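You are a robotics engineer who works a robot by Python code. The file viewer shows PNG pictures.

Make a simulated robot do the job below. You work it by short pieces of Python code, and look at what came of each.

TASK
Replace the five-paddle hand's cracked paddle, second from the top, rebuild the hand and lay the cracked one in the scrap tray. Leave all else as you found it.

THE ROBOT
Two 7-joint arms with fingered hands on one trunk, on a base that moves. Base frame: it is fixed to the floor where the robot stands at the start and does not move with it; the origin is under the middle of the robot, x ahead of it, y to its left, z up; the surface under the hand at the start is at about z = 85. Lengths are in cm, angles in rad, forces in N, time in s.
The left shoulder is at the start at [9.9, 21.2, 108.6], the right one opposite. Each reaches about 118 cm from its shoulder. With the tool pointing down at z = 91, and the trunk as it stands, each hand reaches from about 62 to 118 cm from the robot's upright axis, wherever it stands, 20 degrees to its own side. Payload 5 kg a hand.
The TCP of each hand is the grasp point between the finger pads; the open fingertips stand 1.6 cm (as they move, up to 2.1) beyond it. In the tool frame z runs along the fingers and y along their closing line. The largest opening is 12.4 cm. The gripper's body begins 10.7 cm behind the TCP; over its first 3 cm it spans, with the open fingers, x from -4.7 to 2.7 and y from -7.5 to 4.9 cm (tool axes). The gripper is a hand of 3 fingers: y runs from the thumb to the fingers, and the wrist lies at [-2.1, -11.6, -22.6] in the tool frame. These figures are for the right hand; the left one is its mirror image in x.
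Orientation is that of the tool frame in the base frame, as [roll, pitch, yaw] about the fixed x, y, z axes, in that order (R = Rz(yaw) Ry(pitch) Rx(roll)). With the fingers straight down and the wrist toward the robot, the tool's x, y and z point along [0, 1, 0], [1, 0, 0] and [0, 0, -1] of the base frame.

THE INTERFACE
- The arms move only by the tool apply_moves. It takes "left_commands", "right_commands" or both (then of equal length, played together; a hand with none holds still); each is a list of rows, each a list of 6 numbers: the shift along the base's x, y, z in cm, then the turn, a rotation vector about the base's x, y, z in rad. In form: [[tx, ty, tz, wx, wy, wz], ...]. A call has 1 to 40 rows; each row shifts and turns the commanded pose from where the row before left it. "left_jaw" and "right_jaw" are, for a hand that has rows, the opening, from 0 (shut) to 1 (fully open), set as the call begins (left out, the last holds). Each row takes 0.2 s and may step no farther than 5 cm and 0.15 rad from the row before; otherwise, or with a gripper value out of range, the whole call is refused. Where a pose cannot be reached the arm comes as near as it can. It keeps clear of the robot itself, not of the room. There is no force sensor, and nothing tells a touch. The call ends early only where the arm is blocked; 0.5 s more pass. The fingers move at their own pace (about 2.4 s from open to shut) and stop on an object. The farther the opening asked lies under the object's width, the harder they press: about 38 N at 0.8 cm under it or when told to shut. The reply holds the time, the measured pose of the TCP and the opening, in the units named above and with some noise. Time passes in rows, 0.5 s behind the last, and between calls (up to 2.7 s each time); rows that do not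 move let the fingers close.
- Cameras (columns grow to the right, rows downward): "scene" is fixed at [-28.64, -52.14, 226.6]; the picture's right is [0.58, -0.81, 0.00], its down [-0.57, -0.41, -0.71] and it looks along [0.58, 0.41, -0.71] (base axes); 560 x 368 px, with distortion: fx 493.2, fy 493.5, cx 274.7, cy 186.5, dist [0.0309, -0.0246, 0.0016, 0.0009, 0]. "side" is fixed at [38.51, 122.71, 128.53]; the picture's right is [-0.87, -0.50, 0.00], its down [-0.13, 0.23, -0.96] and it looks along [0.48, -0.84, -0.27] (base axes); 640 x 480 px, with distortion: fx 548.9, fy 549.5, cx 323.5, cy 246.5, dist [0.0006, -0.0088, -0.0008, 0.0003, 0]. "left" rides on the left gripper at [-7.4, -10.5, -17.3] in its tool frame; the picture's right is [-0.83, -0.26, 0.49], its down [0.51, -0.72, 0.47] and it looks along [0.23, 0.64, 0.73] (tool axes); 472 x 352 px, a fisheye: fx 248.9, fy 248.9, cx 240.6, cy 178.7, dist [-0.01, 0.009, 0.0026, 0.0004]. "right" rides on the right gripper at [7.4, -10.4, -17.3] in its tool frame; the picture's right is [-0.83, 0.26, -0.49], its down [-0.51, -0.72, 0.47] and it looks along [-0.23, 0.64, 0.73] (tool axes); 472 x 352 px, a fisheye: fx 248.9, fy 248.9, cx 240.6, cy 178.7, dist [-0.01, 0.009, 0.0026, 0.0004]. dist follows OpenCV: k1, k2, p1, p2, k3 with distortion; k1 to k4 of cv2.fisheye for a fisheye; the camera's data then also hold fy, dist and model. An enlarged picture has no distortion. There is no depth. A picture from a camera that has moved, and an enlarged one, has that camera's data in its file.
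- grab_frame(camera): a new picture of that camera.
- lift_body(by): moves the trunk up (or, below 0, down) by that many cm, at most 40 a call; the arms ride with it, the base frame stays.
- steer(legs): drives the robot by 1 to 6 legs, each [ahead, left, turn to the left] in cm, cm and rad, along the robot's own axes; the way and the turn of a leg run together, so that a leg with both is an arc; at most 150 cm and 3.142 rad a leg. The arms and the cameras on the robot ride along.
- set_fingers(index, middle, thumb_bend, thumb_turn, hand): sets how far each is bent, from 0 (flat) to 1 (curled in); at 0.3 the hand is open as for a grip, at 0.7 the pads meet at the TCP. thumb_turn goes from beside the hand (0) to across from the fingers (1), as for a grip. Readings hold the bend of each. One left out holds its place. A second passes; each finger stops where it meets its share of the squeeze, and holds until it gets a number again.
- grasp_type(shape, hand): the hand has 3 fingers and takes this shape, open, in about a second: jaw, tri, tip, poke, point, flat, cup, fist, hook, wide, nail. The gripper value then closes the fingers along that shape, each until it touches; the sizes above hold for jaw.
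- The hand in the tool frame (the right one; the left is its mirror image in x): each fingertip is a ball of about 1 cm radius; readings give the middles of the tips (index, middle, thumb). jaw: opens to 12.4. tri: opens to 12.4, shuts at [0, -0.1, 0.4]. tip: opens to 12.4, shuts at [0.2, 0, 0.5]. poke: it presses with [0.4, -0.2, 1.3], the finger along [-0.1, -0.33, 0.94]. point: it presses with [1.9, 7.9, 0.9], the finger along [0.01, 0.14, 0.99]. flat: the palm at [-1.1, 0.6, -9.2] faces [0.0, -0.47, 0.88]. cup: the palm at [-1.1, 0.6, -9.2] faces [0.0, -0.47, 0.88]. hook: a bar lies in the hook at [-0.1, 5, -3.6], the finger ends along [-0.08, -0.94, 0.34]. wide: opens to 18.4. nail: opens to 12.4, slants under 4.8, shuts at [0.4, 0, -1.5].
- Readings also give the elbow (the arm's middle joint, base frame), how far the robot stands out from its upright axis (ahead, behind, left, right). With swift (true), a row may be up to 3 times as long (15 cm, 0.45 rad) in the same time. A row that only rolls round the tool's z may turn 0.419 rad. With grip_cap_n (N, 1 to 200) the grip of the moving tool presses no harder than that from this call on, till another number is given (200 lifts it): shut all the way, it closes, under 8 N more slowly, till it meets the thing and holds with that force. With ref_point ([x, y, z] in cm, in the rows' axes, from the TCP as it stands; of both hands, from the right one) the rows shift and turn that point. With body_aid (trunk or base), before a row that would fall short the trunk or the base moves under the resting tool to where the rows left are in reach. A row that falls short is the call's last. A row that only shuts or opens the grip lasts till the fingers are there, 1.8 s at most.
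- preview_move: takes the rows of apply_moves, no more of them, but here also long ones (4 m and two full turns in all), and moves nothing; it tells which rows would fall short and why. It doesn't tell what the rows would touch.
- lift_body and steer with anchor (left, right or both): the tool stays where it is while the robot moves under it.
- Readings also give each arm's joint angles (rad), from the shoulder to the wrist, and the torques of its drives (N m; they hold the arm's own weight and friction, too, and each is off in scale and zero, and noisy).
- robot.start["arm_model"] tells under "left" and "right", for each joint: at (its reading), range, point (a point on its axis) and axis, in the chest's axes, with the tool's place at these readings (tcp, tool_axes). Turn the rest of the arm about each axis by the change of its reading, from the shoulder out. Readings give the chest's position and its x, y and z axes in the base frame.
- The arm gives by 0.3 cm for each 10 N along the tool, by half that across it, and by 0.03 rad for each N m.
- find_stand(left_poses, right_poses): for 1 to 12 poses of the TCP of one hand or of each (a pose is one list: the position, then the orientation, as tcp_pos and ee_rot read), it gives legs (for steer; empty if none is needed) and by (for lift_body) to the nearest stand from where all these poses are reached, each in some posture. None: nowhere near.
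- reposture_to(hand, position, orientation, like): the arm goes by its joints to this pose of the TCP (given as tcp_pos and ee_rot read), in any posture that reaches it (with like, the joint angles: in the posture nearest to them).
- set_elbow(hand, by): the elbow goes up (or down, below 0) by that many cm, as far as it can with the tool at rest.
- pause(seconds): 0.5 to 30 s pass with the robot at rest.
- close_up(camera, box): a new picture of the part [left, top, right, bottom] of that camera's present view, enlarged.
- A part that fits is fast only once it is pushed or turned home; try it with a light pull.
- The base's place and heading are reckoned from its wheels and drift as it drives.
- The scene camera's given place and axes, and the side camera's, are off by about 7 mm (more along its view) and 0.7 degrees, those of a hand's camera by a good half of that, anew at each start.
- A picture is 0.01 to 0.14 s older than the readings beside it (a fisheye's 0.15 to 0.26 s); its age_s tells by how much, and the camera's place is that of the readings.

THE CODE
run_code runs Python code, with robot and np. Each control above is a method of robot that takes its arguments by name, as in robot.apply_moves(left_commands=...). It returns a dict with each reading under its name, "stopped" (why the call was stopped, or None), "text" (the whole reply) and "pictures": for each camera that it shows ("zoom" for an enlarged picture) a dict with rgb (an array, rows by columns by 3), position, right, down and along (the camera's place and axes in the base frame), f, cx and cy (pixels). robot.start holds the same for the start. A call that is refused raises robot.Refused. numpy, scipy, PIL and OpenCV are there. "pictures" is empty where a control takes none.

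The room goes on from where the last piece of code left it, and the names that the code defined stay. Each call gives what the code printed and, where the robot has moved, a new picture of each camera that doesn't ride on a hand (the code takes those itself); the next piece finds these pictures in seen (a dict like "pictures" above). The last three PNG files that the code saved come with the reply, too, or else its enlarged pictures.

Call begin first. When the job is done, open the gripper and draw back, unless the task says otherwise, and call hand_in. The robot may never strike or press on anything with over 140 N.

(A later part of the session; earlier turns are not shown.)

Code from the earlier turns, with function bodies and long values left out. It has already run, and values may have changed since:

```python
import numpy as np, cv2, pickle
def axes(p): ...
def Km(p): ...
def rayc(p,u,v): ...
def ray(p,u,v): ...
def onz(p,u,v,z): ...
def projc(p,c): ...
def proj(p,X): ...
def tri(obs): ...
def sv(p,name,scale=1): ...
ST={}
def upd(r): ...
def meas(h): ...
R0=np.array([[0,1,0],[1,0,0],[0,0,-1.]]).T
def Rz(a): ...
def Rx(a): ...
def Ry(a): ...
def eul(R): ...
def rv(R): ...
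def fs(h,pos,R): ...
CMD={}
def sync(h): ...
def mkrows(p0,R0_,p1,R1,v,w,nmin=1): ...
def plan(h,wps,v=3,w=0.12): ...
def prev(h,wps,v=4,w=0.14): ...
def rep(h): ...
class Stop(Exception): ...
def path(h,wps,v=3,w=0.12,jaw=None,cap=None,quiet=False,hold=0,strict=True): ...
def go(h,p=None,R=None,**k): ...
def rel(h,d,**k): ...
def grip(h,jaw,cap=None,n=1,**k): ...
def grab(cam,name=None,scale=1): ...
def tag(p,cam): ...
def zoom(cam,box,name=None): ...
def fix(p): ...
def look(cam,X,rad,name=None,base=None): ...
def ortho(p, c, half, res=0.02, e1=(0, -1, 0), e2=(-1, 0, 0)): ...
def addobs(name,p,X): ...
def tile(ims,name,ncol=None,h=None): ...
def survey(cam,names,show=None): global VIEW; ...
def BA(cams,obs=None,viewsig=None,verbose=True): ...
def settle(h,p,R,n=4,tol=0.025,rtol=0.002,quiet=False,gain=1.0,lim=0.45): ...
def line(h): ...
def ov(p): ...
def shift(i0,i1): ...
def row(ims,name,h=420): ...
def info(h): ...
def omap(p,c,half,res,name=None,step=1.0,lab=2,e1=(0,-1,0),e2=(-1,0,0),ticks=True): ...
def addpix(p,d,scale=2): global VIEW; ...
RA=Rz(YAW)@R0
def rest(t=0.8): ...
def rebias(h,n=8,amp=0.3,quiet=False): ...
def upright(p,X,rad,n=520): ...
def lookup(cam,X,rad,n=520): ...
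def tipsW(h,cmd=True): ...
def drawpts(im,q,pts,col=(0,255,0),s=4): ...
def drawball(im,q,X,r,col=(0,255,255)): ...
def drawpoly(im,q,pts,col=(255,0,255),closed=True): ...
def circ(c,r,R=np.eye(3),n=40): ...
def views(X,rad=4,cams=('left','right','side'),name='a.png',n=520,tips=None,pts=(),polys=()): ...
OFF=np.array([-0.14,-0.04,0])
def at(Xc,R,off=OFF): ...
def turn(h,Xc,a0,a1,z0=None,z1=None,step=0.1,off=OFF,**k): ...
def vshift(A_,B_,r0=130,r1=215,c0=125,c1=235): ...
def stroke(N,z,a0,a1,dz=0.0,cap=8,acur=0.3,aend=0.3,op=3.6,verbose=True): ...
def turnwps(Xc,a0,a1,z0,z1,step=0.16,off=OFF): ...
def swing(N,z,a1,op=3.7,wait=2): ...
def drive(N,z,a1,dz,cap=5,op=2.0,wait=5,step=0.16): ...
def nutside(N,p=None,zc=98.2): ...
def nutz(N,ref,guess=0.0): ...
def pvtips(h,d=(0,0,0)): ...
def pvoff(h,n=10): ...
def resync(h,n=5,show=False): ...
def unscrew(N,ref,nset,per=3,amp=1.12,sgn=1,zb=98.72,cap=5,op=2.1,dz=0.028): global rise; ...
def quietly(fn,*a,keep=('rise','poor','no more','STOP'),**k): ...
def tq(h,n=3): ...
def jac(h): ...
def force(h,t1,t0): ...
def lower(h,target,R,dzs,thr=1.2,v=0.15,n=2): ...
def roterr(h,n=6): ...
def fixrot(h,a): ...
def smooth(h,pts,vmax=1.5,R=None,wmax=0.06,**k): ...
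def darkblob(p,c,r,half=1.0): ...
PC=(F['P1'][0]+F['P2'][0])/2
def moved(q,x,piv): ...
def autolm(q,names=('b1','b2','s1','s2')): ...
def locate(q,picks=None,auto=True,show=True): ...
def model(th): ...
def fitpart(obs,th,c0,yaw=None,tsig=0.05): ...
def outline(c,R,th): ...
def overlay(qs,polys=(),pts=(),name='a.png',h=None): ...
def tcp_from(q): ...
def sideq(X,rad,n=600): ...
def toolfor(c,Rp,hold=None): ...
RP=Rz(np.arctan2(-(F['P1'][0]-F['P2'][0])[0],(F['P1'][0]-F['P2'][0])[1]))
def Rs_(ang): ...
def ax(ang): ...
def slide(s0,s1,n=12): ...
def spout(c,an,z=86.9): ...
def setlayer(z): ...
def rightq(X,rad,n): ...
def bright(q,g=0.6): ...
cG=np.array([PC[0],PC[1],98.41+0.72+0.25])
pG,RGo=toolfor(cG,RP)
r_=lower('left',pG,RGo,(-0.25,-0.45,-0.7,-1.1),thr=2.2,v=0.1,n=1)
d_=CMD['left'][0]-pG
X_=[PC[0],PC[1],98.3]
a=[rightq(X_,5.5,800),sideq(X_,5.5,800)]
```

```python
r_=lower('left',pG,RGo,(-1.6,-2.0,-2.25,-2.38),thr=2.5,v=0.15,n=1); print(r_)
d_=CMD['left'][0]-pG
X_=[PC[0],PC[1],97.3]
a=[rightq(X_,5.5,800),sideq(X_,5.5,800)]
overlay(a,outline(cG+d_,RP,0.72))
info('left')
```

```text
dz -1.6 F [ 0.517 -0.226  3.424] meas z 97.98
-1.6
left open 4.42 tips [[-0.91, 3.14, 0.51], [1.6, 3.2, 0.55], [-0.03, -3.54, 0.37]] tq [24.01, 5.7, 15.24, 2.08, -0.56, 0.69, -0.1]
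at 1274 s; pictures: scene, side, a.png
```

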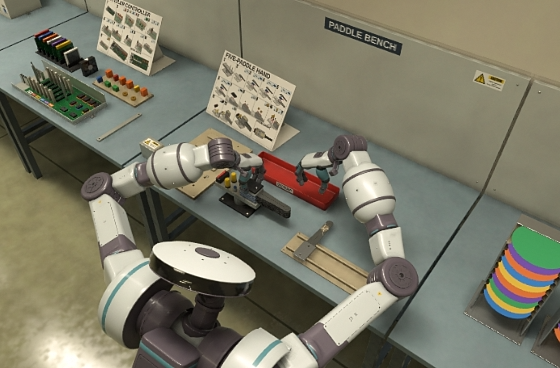

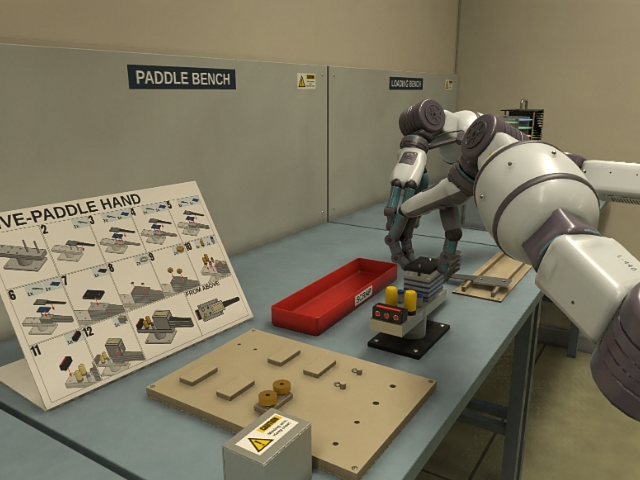

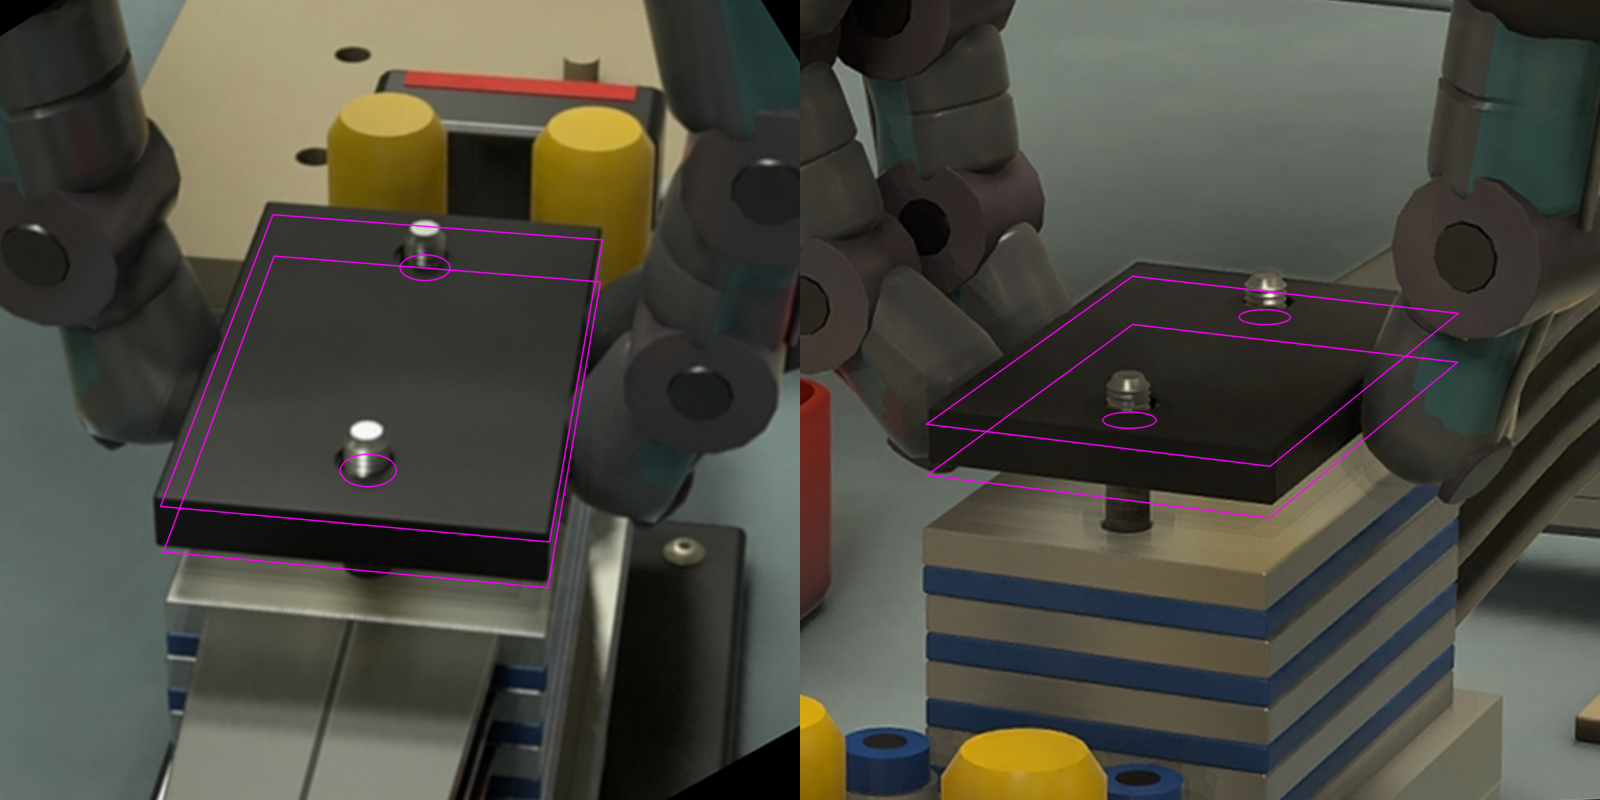

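```python
pG2=pG+np.array([0.06,0.02,0])
go('left',pG2+[0,0,-1.25],RGo,v=0.15,quiet=True)
r_=lower('left',pG2,RGo,(-1.6,-2.0,-2.25,-2.38),thr=2.5,v=0.15,n=1); print(r_)
d_=CMD['left'][0]-pG2
X_=[PC[0],PC[1],97.3]
a=[rightq(X_,5.5,800),sideq(X_,5.5,800)]
overlay(a,outline(cG+d_,RP,0.72))
info('left')
```

```text
dz -1.6 F [ 0.889 -0.288 -1.039] meas z 97.75
dz -2.0 F [ 0.888  0.14  -1.059] meas z 97.5
dz -2.25 F [ 0.696  0.368 -0.075] meas z 97.22
dz -2.38 F [0.944 0.631 0.304] meas z 97.13
None
left open 4.46 tips [[-0.91, 3.13, 0.42], [1.47, 3.12, 0.5], [-0.04, -3.48, 0.4]] tq [25.43, 6.07, 16.83, 2.33, -0.73, 1.1, -0.09]
at 1281 s; pictures: scene, side, a.png
```

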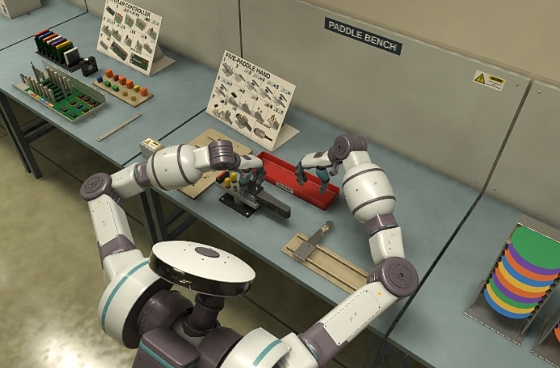

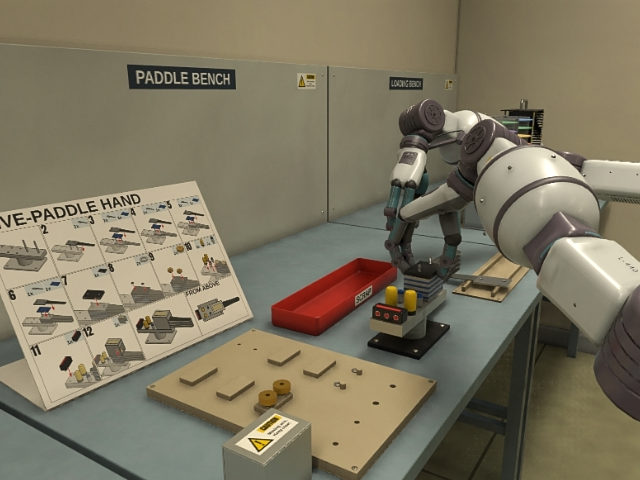

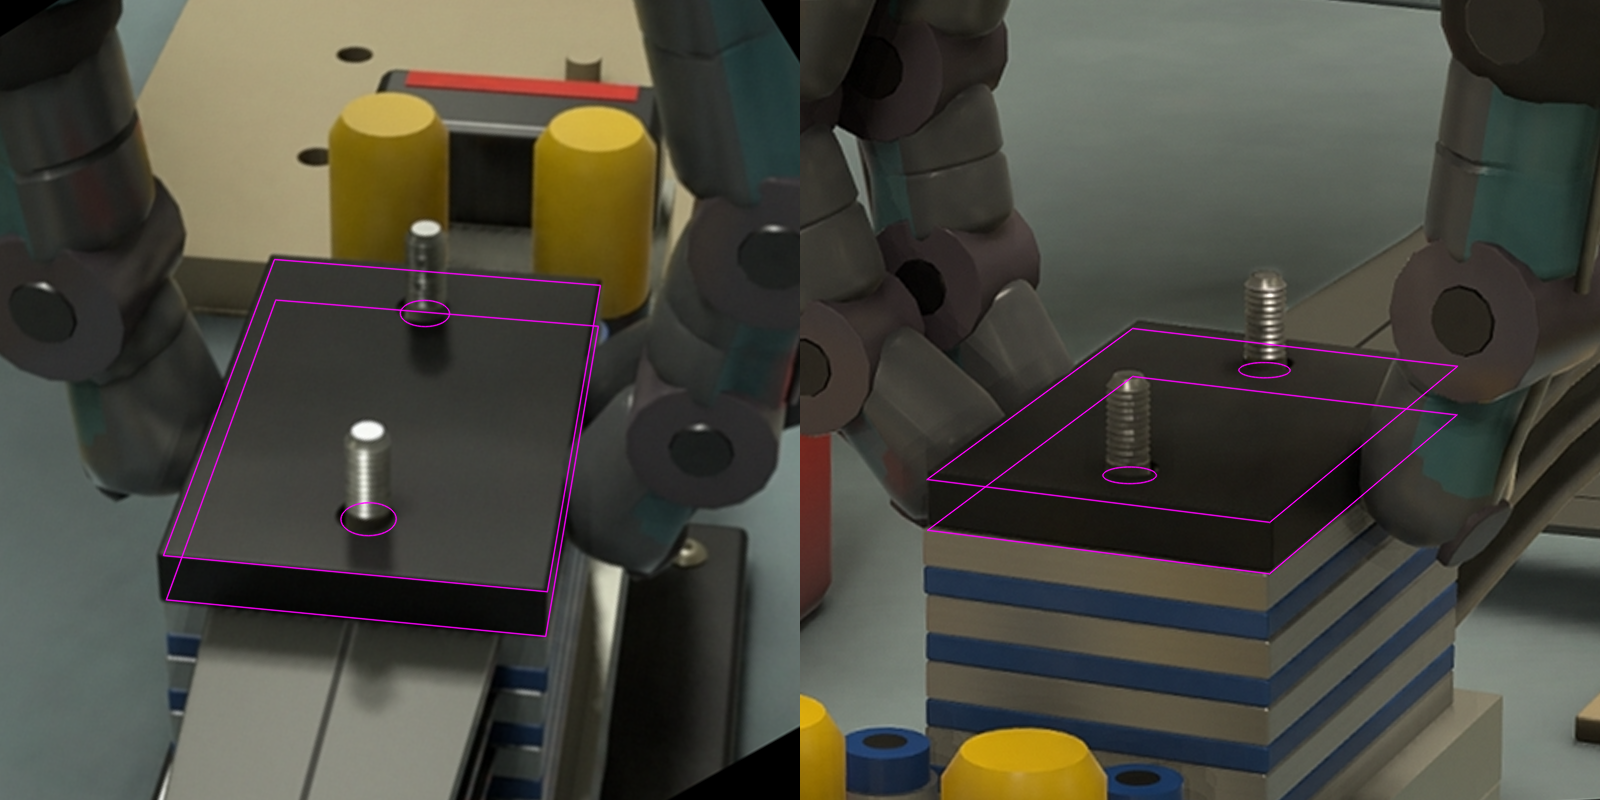

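```python
grip('left',5.9/12.4,cap=8,n=6,quiet=True)
go('left',CMD['left'][0]+[0,0,8],RGo,v=1.0,quiet=True)
go('left',[76,52,104],RA,v=3,quiet=True)
rest(0.6)
X_=[PC[0],PC[1],97.3]
a=[rightq(X_,5.5,800),sideq(X_,5.5,800)]
overlay(a,outline(np.array([PC[0],PC[1],96.99]),RP,0.72))
info('left')
p=zoom('side',[0,180,260,410]); sv(p['rgb'],'b.png')
```

```text
left open 5.89 tips [[-0.91, 3.84, 0.46], [1.45, 3.86, 0.58], [0.08, -4.03, 0.39]] tq [24.22, 8.29, 17.14, 3.48, -0.43, 1.33, -0.04]
at 1288 s; pictures: scene, side, a.png, b.png
```

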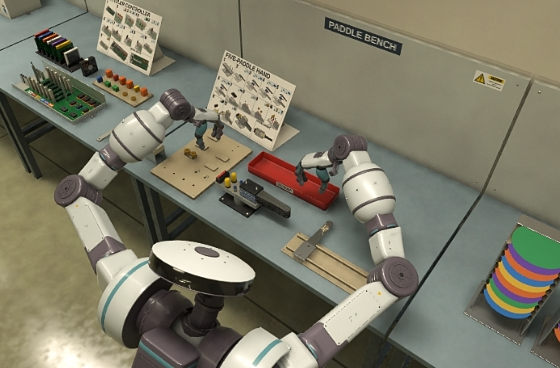

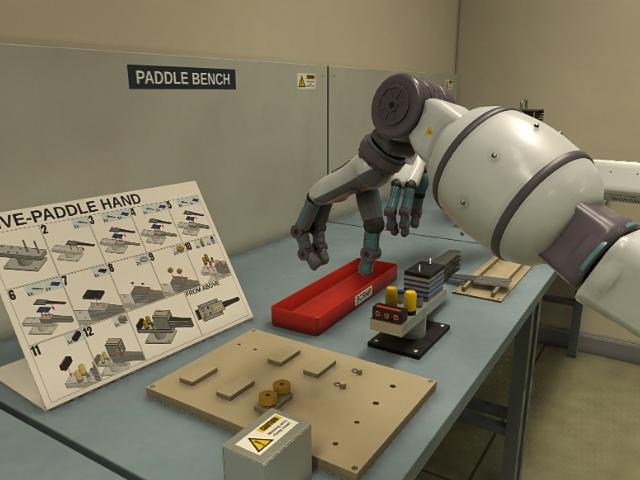

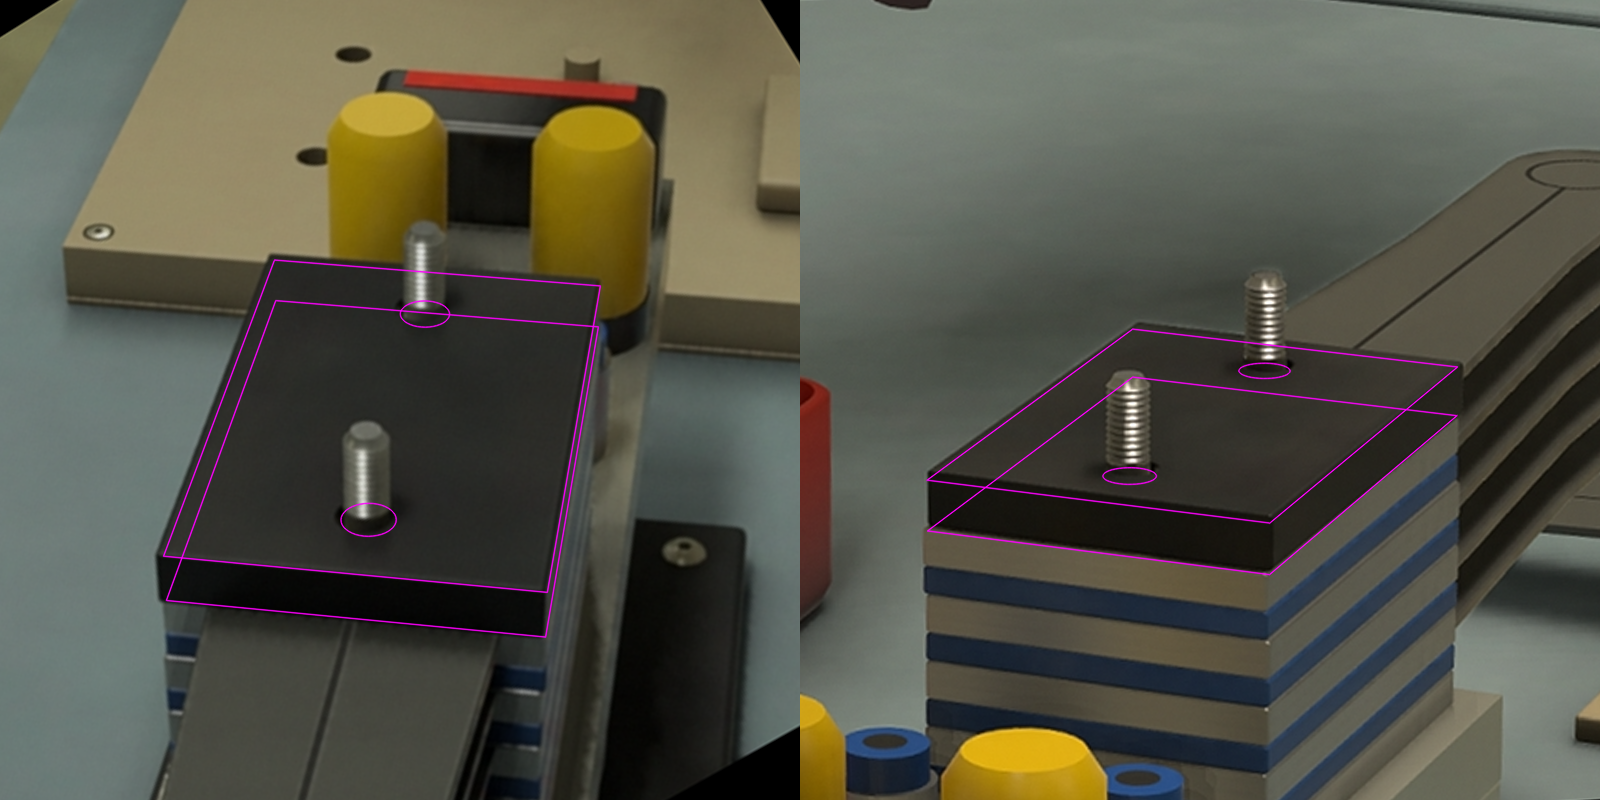

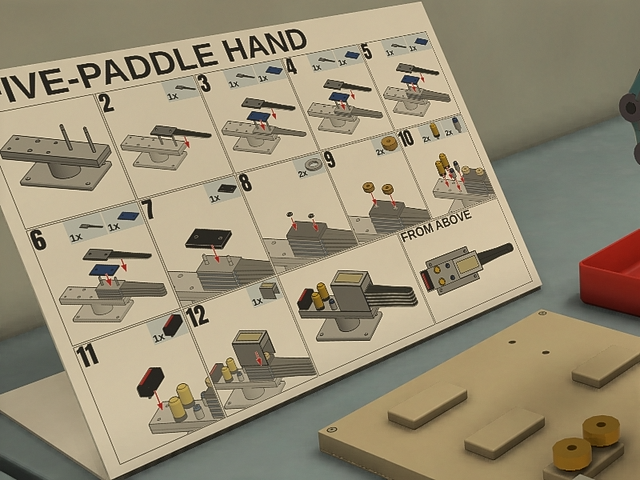

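```python
W1=np.array([73.33,57.62,86.65]); W2=np.array([72.97,52.59,86.65])
a=[lookup('left',(W1+W2)/2,4.5,800),sideq((W1+W2)/2,4.5,800)]
overlay(a,pts=[W1,W2])
import inspect
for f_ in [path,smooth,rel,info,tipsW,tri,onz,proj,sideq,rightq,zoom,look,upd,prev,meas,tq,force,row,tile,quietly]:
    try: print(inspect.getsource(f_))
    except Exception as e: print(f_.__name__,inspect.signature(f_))
print(OFF,R0,RA)
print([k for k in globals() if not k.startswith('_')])
```

```text
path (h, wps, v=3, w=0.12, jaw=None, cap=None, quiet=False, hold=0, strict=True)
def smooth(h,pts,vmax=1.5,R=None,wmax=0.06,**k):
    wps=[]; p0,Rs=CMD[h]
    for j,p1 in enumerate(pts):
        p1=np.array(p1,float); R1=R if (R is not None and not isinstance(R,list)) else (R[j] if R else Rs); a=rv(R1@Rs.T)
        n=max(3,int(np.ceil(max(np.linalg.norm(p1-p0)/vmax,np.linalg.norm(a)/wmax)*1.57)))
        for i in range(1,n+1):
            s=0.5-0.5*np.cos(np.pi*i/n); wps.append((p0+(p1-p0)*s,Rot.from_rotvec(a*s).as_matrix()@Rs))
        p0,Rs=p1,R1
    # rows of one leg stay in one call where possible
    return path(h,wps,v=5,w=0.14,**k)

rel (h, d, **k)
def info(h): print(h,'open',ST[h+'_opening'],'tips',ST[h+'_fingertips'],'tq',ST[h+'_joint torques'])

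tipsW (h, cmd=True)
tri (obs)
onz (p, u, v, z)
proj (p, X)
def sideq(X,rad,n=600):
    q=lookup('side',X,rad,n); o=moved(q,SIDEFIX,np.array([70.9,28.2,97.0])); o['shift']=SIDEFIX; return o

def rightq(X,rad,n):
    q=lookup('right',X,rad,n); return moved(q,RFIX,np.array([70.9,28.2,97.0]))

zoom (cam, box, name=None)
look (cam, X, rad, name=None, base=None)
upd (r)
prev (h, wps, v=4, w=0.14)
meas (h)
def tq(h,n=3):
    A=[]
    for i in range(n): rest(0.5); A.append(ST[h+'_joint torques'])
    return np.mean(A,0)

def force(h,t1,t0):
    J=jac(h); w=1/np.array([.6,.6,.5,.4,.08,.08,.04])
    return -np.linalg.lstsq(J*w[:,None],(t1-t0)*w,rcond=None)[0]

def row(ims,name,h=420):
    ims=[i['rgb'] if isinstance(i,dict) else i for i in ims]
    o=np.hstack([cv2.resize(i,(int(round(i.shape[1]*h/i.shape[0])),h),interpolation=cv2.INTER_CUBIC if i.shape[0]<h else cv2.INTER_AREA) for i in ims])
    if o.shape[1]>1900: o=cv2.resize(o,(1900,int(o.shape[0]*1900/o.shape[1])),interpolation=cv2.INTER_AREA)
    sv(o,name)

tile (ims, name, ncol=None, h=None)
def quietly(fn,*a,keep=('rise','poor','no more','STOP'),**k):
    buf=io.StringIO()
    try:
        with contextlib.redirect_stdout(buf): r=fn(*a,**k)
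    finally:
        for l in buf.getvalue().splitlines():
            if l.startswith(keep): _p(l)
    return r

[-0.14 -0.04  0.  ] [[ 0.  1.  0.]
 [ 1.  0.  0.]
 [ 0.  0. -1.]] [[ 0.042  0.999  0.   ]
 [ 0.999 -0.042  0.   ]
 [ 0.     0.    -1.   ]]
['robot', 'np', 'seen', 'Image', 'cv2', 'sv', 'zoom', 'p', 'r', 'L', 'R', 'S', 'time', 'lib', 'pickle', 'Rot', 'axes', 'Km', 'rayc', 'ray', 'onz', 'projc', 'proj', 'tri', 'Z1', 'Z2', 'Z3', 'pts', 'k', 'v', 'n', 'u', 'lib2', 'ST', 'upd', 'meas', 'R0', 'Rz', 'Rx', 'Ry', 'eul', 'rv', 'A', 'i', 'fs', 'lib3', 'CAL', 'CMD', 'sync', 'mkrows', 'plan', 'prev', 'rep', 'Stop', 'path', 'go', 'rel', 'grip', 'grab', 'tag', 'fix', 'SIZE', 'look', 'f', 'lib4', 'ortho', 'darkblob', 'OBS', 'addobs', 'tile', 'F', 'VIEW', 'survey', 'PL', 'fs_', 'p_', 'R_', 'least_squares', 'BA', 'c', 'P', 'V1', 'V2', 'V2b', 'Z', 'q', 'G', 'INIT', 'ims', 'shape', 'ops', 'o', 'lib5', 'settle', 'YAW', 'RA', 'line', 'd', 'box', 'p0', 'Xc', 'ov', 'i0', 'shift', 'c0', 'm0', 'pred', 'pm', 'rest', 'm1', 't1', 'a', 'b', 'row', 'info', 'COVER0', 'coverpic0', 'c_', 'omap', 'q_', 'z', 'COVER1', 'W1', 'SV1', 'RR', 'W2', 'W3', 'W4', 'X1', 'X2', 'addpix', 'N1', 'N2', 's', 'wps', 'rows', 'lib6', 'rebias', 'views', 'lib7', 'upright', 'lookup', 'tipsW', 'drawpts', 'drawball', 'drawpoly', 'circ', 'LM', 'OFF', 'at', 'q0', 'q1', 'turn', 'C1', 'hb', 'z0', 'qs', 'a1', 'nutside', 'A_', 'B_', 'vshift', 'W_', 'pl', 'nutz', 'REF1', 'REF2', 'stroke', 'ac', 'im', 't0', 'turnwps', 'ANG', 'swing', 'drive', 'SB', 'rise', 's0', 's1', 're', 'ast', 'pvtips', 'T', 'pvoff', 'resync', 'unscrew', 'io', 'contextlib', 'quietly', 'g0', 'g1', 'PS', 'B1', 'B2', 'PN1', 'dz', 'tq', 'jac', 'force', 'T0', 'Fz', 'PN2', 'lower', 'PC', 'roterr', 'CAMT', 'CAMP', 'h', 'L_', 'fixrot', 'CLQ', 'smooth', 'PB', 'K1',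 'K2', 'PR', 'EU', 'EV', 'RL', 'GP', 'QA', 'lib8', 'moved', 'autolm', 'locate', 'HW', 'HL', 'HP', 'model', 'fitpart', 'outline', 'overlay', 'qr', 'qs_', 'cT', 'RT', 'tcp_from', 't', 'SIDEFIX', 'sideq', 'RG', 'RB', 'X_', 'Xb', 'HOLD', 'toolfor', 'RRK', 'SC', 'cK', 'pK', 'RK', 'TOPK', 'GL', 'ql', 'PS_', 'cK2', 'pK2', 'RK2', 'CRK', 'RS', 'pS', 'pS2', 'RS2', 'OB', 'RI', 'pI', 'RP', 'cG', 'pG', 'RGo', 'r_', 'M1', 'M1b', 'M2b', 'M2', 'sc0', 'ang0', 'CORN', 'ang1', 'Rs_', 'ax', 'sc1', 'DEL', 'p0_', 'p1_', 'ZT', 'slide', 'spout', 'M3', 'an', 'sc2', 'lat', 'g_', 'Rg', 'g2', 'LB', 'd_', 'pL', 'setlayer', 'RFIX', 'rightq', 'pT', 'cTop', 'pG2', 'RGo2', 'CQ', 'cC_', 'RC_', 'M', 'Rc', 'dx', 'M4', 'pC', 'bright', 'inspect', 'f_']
at 1288 s; pictures: a.png
```

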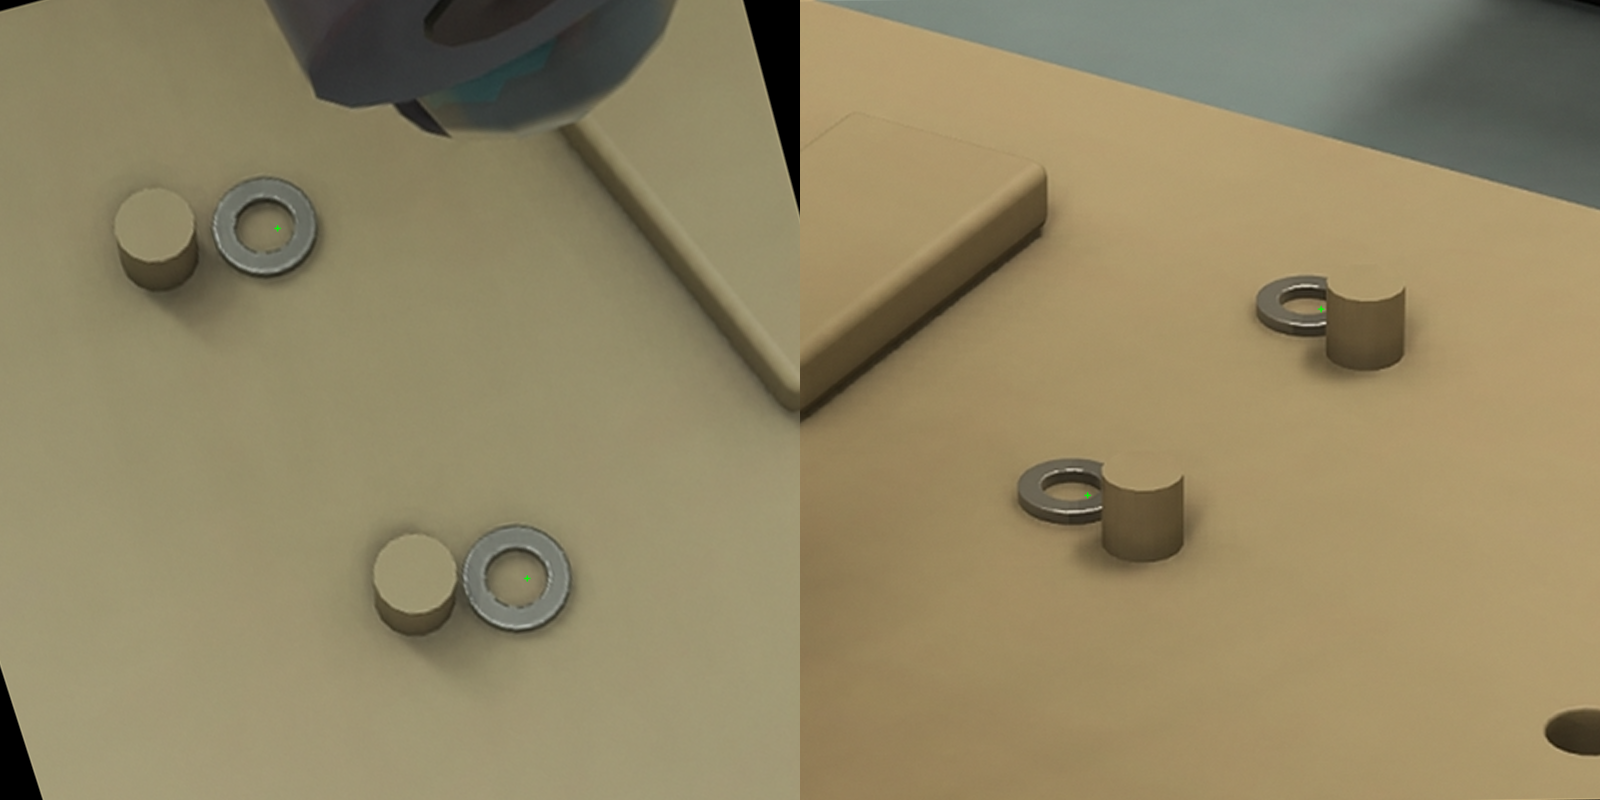

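```python
qL,qS=a
WP={}
for k_,(l_,s_) in {'w1':((517,577),(271,486)),'w2':((265,226),(506,299)),'g1':((415,572),(343,470)),'g2':((155,224),(566,281))}.items():
    r_=tri([(qL,*l_),(qS,*s_)]); print(k_,r_); WP[k_]=r_[0] if isinstance(r_,tuple) else r_
AW=1.15; RW=Rz(AW)@R0
print(prev('left',[(np.array([73.4,57.7,95]),RW),(np.array([73.4,57.7,86.0]),RW)]))
upd(robot.grasp_type(shape='nail',hand='left'))
go('left',[73.4,57.7,93],RW,v=2,jaw=2.3/12.4,quiet=True); rest(1.0); info('left')
print(tipsW('left'))
X_=np.array([73.4,57.7,94.0])
a=[lookup('left',X_,4,700),sideq(X_,4,700)]
overlay(a,pts=list(tipsW('left'))+[CMD['left'][0]])
```

```text
w1 (array([74.505, 53.635, 84.053]), array([1.09, 1.09]))
w2 (array([71.955, 56.526, 89.205]), array([0.71, 0.71]))
g1 (array([73.344, 54.199, 84.899]), array([1.01, 1.01]))
g2 (array([70.958, 57.015, 89.879]), array([0.67, 0.67]))
every row is in reach
left fingertips at the last pose, as now bent (base frame): [[75.7, 60.9, 85.5], [73.5, 61.9, 85.5], [71.6, 53.9, 85.6]]
left open 2.37 tips [[-0.53, 2.19, -1.37], [1.3, -0.42, -5.68], [-0.35, -2.12, -1.67]] tq [24.81, 10.03, 17.62, 3.91, -1.24, 0.36, -0.13]
[[74.778 59.482 94.37 ]
 [72.042 57.848 98.68 ]
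 [72.853 55.622 94.67 ]]
at 1293 s; pictures: scene, side, a.png
```

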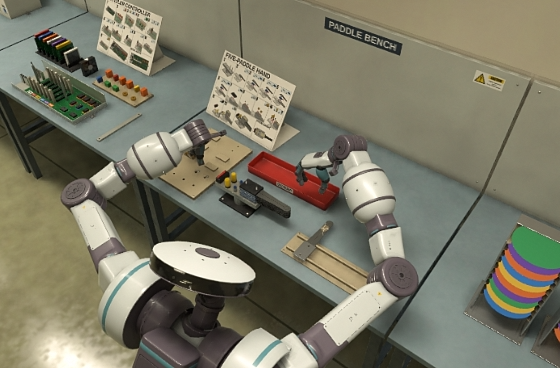

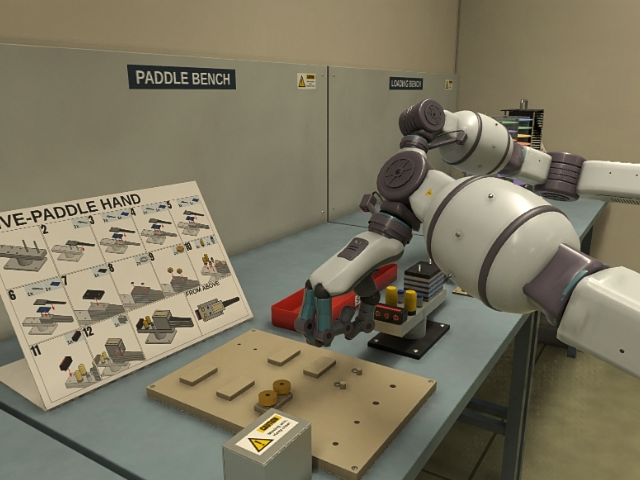

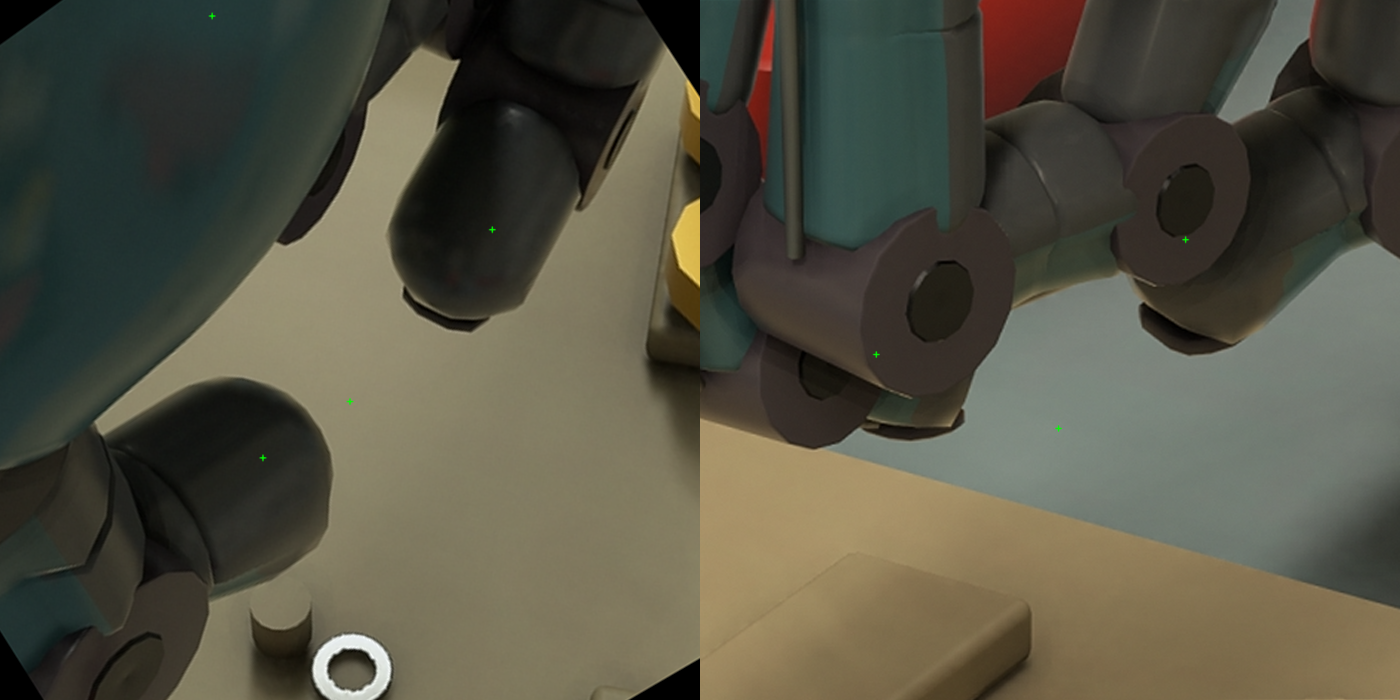

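```python
for k_,(l_,s_) in {'w1':((265,226),(271,486)),'w2':((517,577),(506,299)),'g1':((155,224),(343,470)),'g2':((415,572),(566,281))}.items():
    r_=tri([(qL,*l_),(qS,*s_)]); print(k_,r_); WP[k_]=r_[0]
RN=Rz(0.47)@R0
go('left',[73.4,57.7,94],RN,v=2,jaw=2.3/12.4,quiet=True)
NS={};ims=[];ims2=[]
for op in (2.3,1.2,0.0):
    grip('left',op/12.4,cap=5,n=5,quiet=True); rest(0.6); info('left')
    X_=CMD['left'][0]+[0,0,1.5]
    qs_=sideq(X_,5,800); ql=lookup('left',X_,4,700); NS[op]=(qs_,ql,CMD['left'],dict(ST))
    ims.append(omap(qs_,X_,(5,3),0.0125,e1=RN[:,1],e2=(0,0,-1),ticks=False)); ims2.append(ql['rgb'])
o=np.vstack(ims).copy(); print(o.shape)
for i in range(3):
    H_=ims[0].shape[0]; W_=ims[0].shape[1]
    for yy in range(-4,5):
        for zz in range(-1,3): cv2.drawMarker(o,(int(W_/2+yy*80),int(i*H_+H_/2+(1.5-zz)*80)),(0,255,0) if (yy or zz) else (255,0,0),0,5,1)
sv(o,'a.png'); row(ims2,'b.png',h=600)
```

```text
w1 (array([73.333, 57.733, 86.766]), array([0.13, 0.13]))
w2 (array([72.984, 52.681, 86.773]), array([0.12, 0.12]))
g1 (array([72.192, 58.228, 87.526]), array([0.12, 0.12]))
g2 (array([71.974, 53.23 , 87.528]), array([0.11, 0.11]))
left open 2.37 tips [[-0.53, 2.19, -1.37], [1.3, -0.42, -5.68], [-0.35, -2.12, -1.67]] tq [20.59, 12.84, 18.58, 3.31, -0.9, 1.0, -0.05]
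left open 1.29 tips [[-0.51, 1.53, -1.41], [1.3, -0.42, -5.68], [-0.29, -1.72, -1.65]] tq [20.57, 12.72, 18.64, 3.75, -0.9, 1.0, -0.07]
left open 0.0 tips [[-0.71, 0.63, -1.39], [1.21, -0.39, -6.95], [-0.18, -0.95, -1.67]] tq [20.81, 12.81, 18.58, 3.35, -0.84, 1.0, -0.12]
(1443, 801, 3)
at 1301 s; pictures: scene, side, a.png, b.png
```

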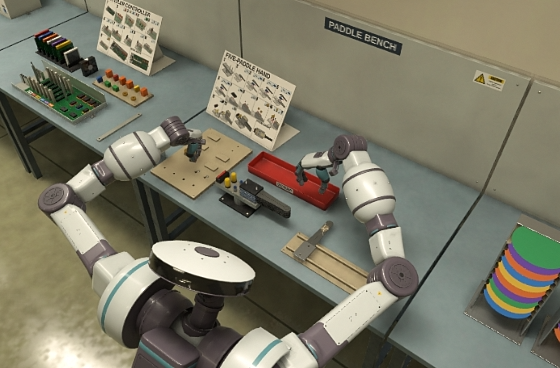

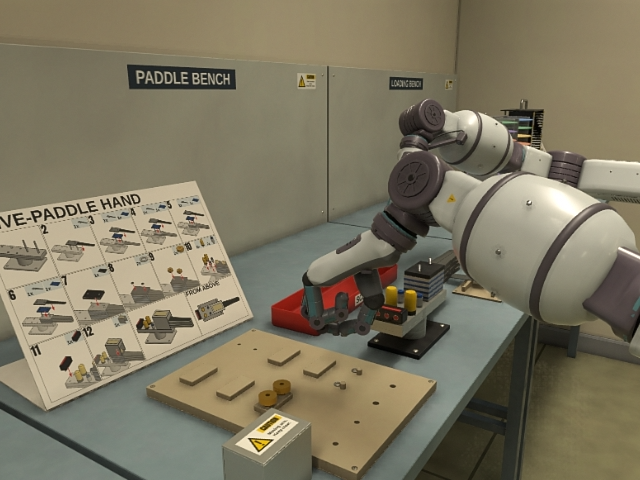

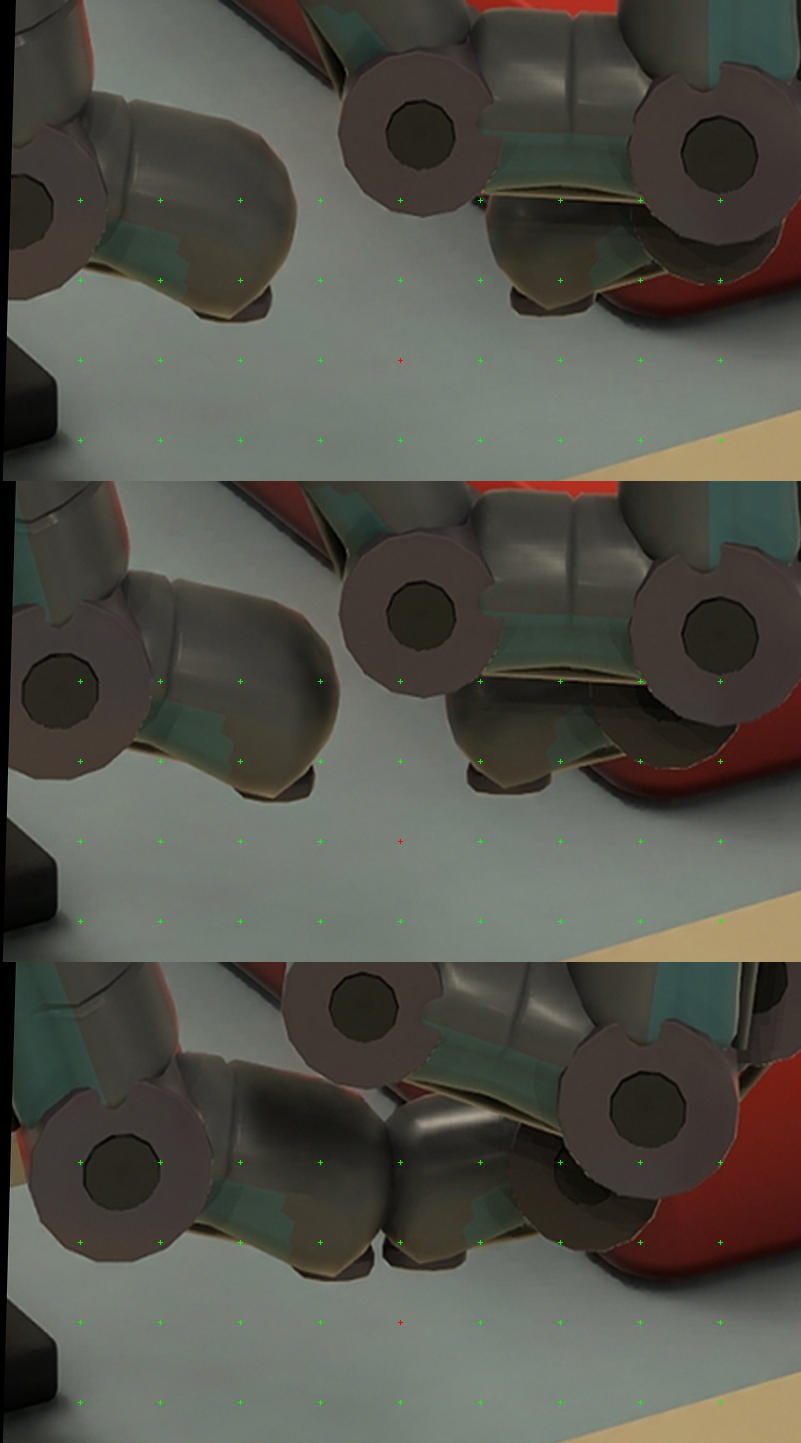

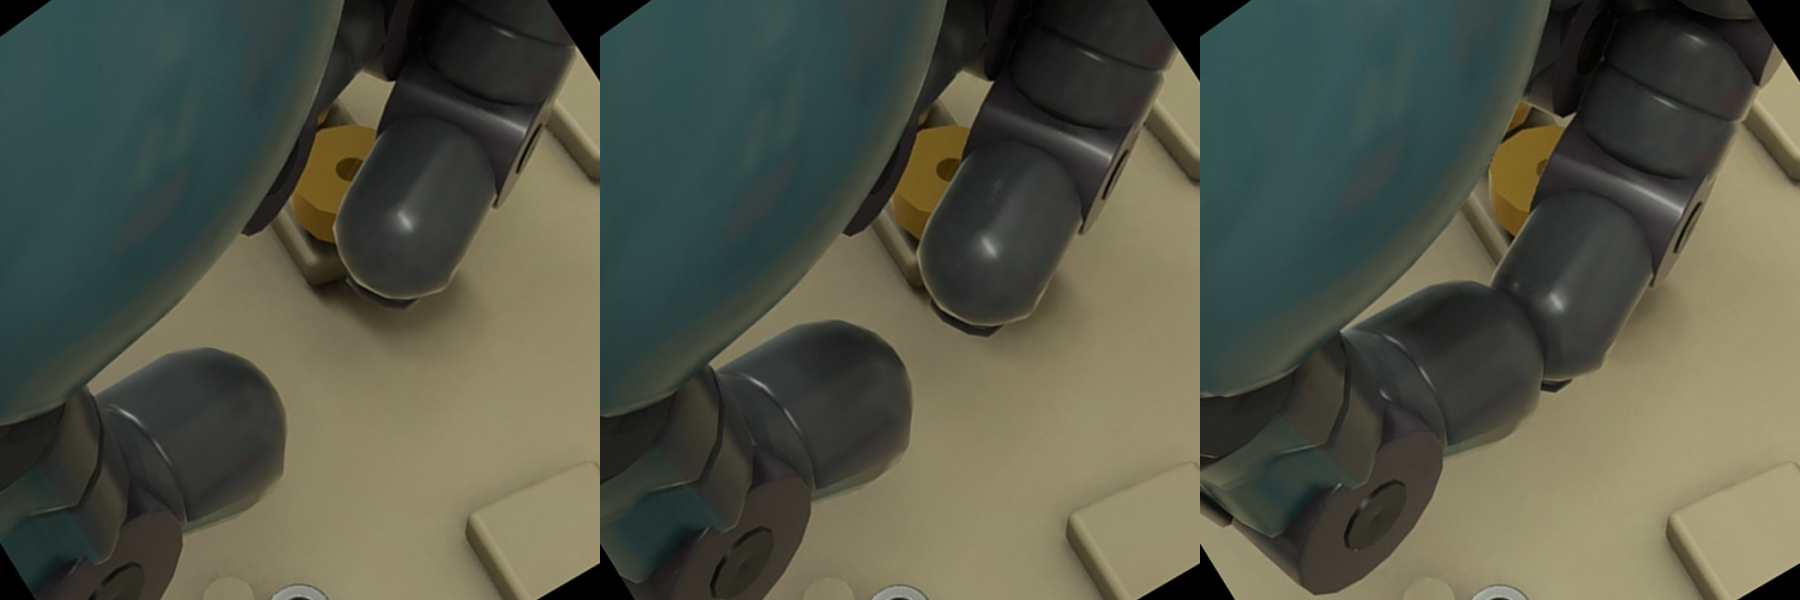

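```python
for uv in [(562,128),(790,410)]: print('pad foot',onz(qL,*uv,86.6))
NOFF=np.array([-0.4,-0.13,-0.5])   # middle between the nail tips, at their underside (tool frame)
w2=WP['w2'].copy(); AW2=1.07; RW2=Rz(AW2)@R0
ZB=86.6
def nat(X,R,z): return np.array([X[0],X[1],z])-R@NOFF
go('left',nat(w2,RW2,ZB+5),RW2,v=1.5,jaw=1.5/12.4,quiet=True)
go('left',nat(w2,RW2,ZB+1.6),RW2,v=0.8,quiet=True); rest(0.6); resync('left',show=True)
go('left',nat(w2,RW2,ZB+1.3),RW2,v=0.3,quiet=True); rest(0.6); info('left')
X_=w2+[0,0,0.7]
a=[lookup('left',X_,3.5,800),sideq(X_,6,800)]
overlay(a,pts=[w2,CMD['left'][0]+RW2@NOFF])
```

```text
pad foot [76.713 56.607 86.6  ]
pad foot [76.551 52.32  86.6  ]
resync left [-0.09  -0.034  0.09 ]
left open 1.39 tips [[-0.53, 1.82, -1.41], [1.27, -0.35, -5.66], [-0.18, -1.73, -1.64]] tq [24.24, 12.15, 18.14, 4.52, -1.34, 0.22, -0.06]
at 1306 s; pictures: scene, side, a.png
```

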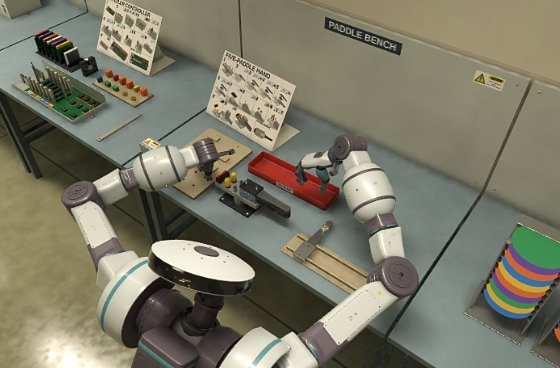

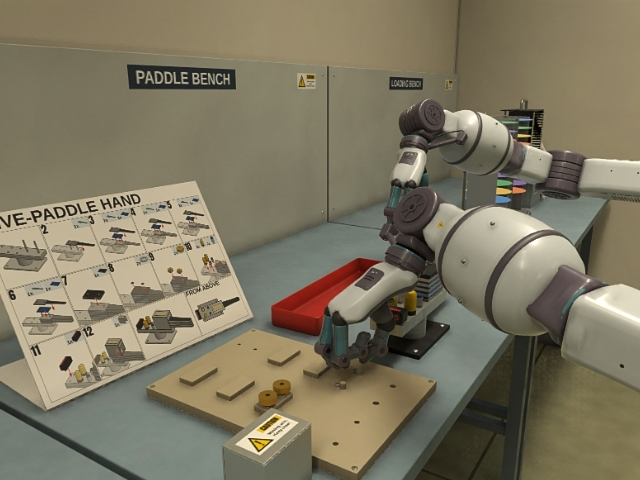

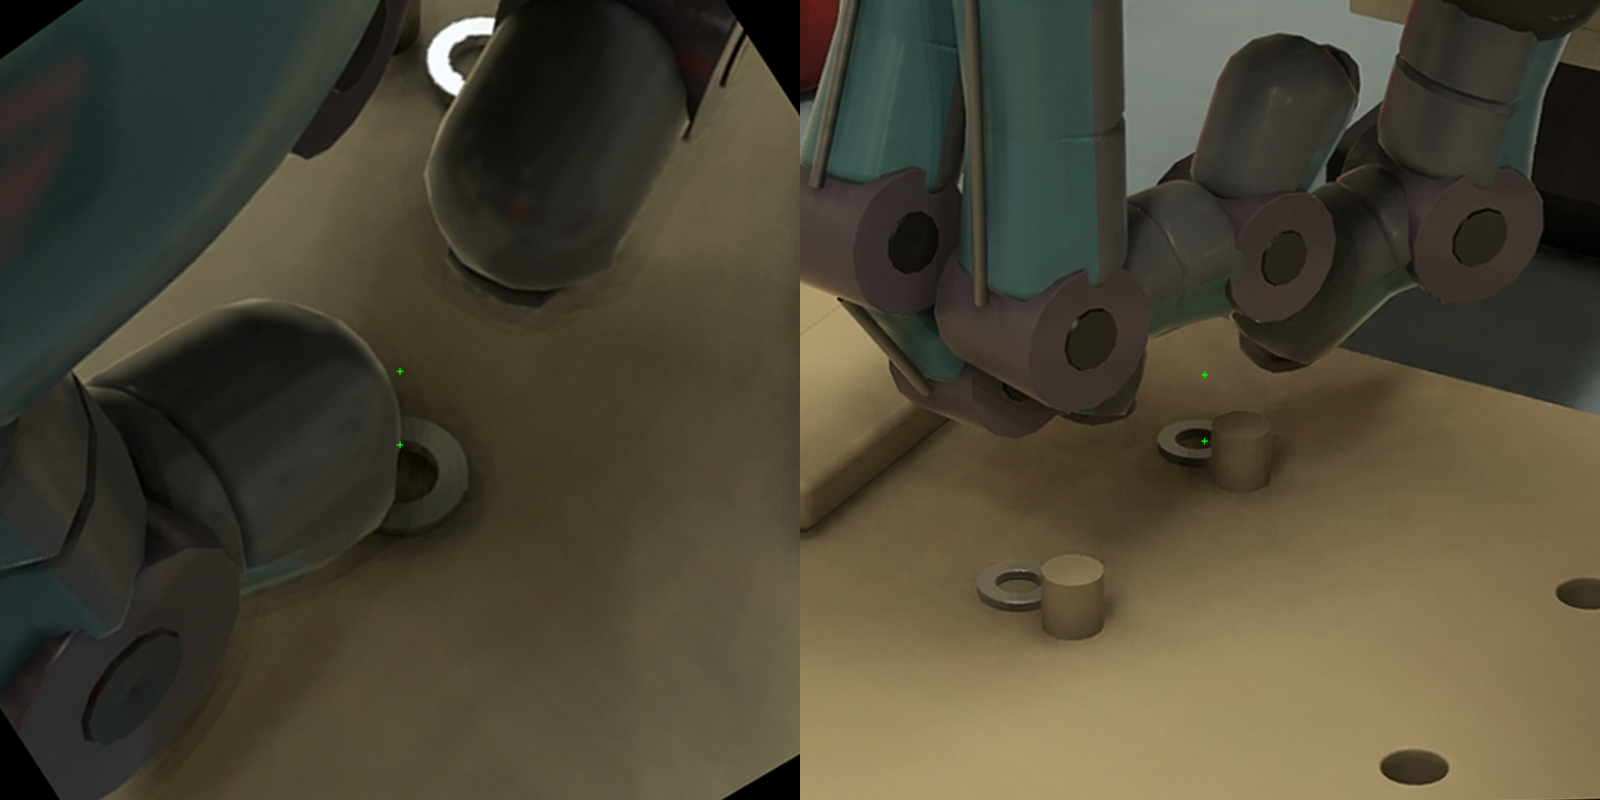

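```python
grip('left',1.9/12.4,cap=5,n=3,quiet=True)
go('left',nat(w2,RW2,ZB+0.4),RW2,v=0.25,quiet=True); rest(0.6); info('left'); print(pvoff('left',4).mean(0))
X_=w2+[0,0,0.3]
a=[lookup('left',X_,3,800),sideq(X_,4,800)]
overlay(a,pts=[w2,CMD['left'][0]+RW2@NOFF]); print(meas('left')[0],CMD['left'][0])
```

```text
left open 1.84 tips [[-0.46, 1.98, -1.39], [1.27, -0.35, -5.66], [-0.39, -2.0, -1.65]] tq [24.62, 11.85, 18.21, 4.81, -1.26, 0.22, -0.09]
[-0.01   0.067  0.021]
[72.78 53.03 86.4 ] [72.696 52.987 86.5  ]
at 1309 s; pictures: scene, side, a.png
```

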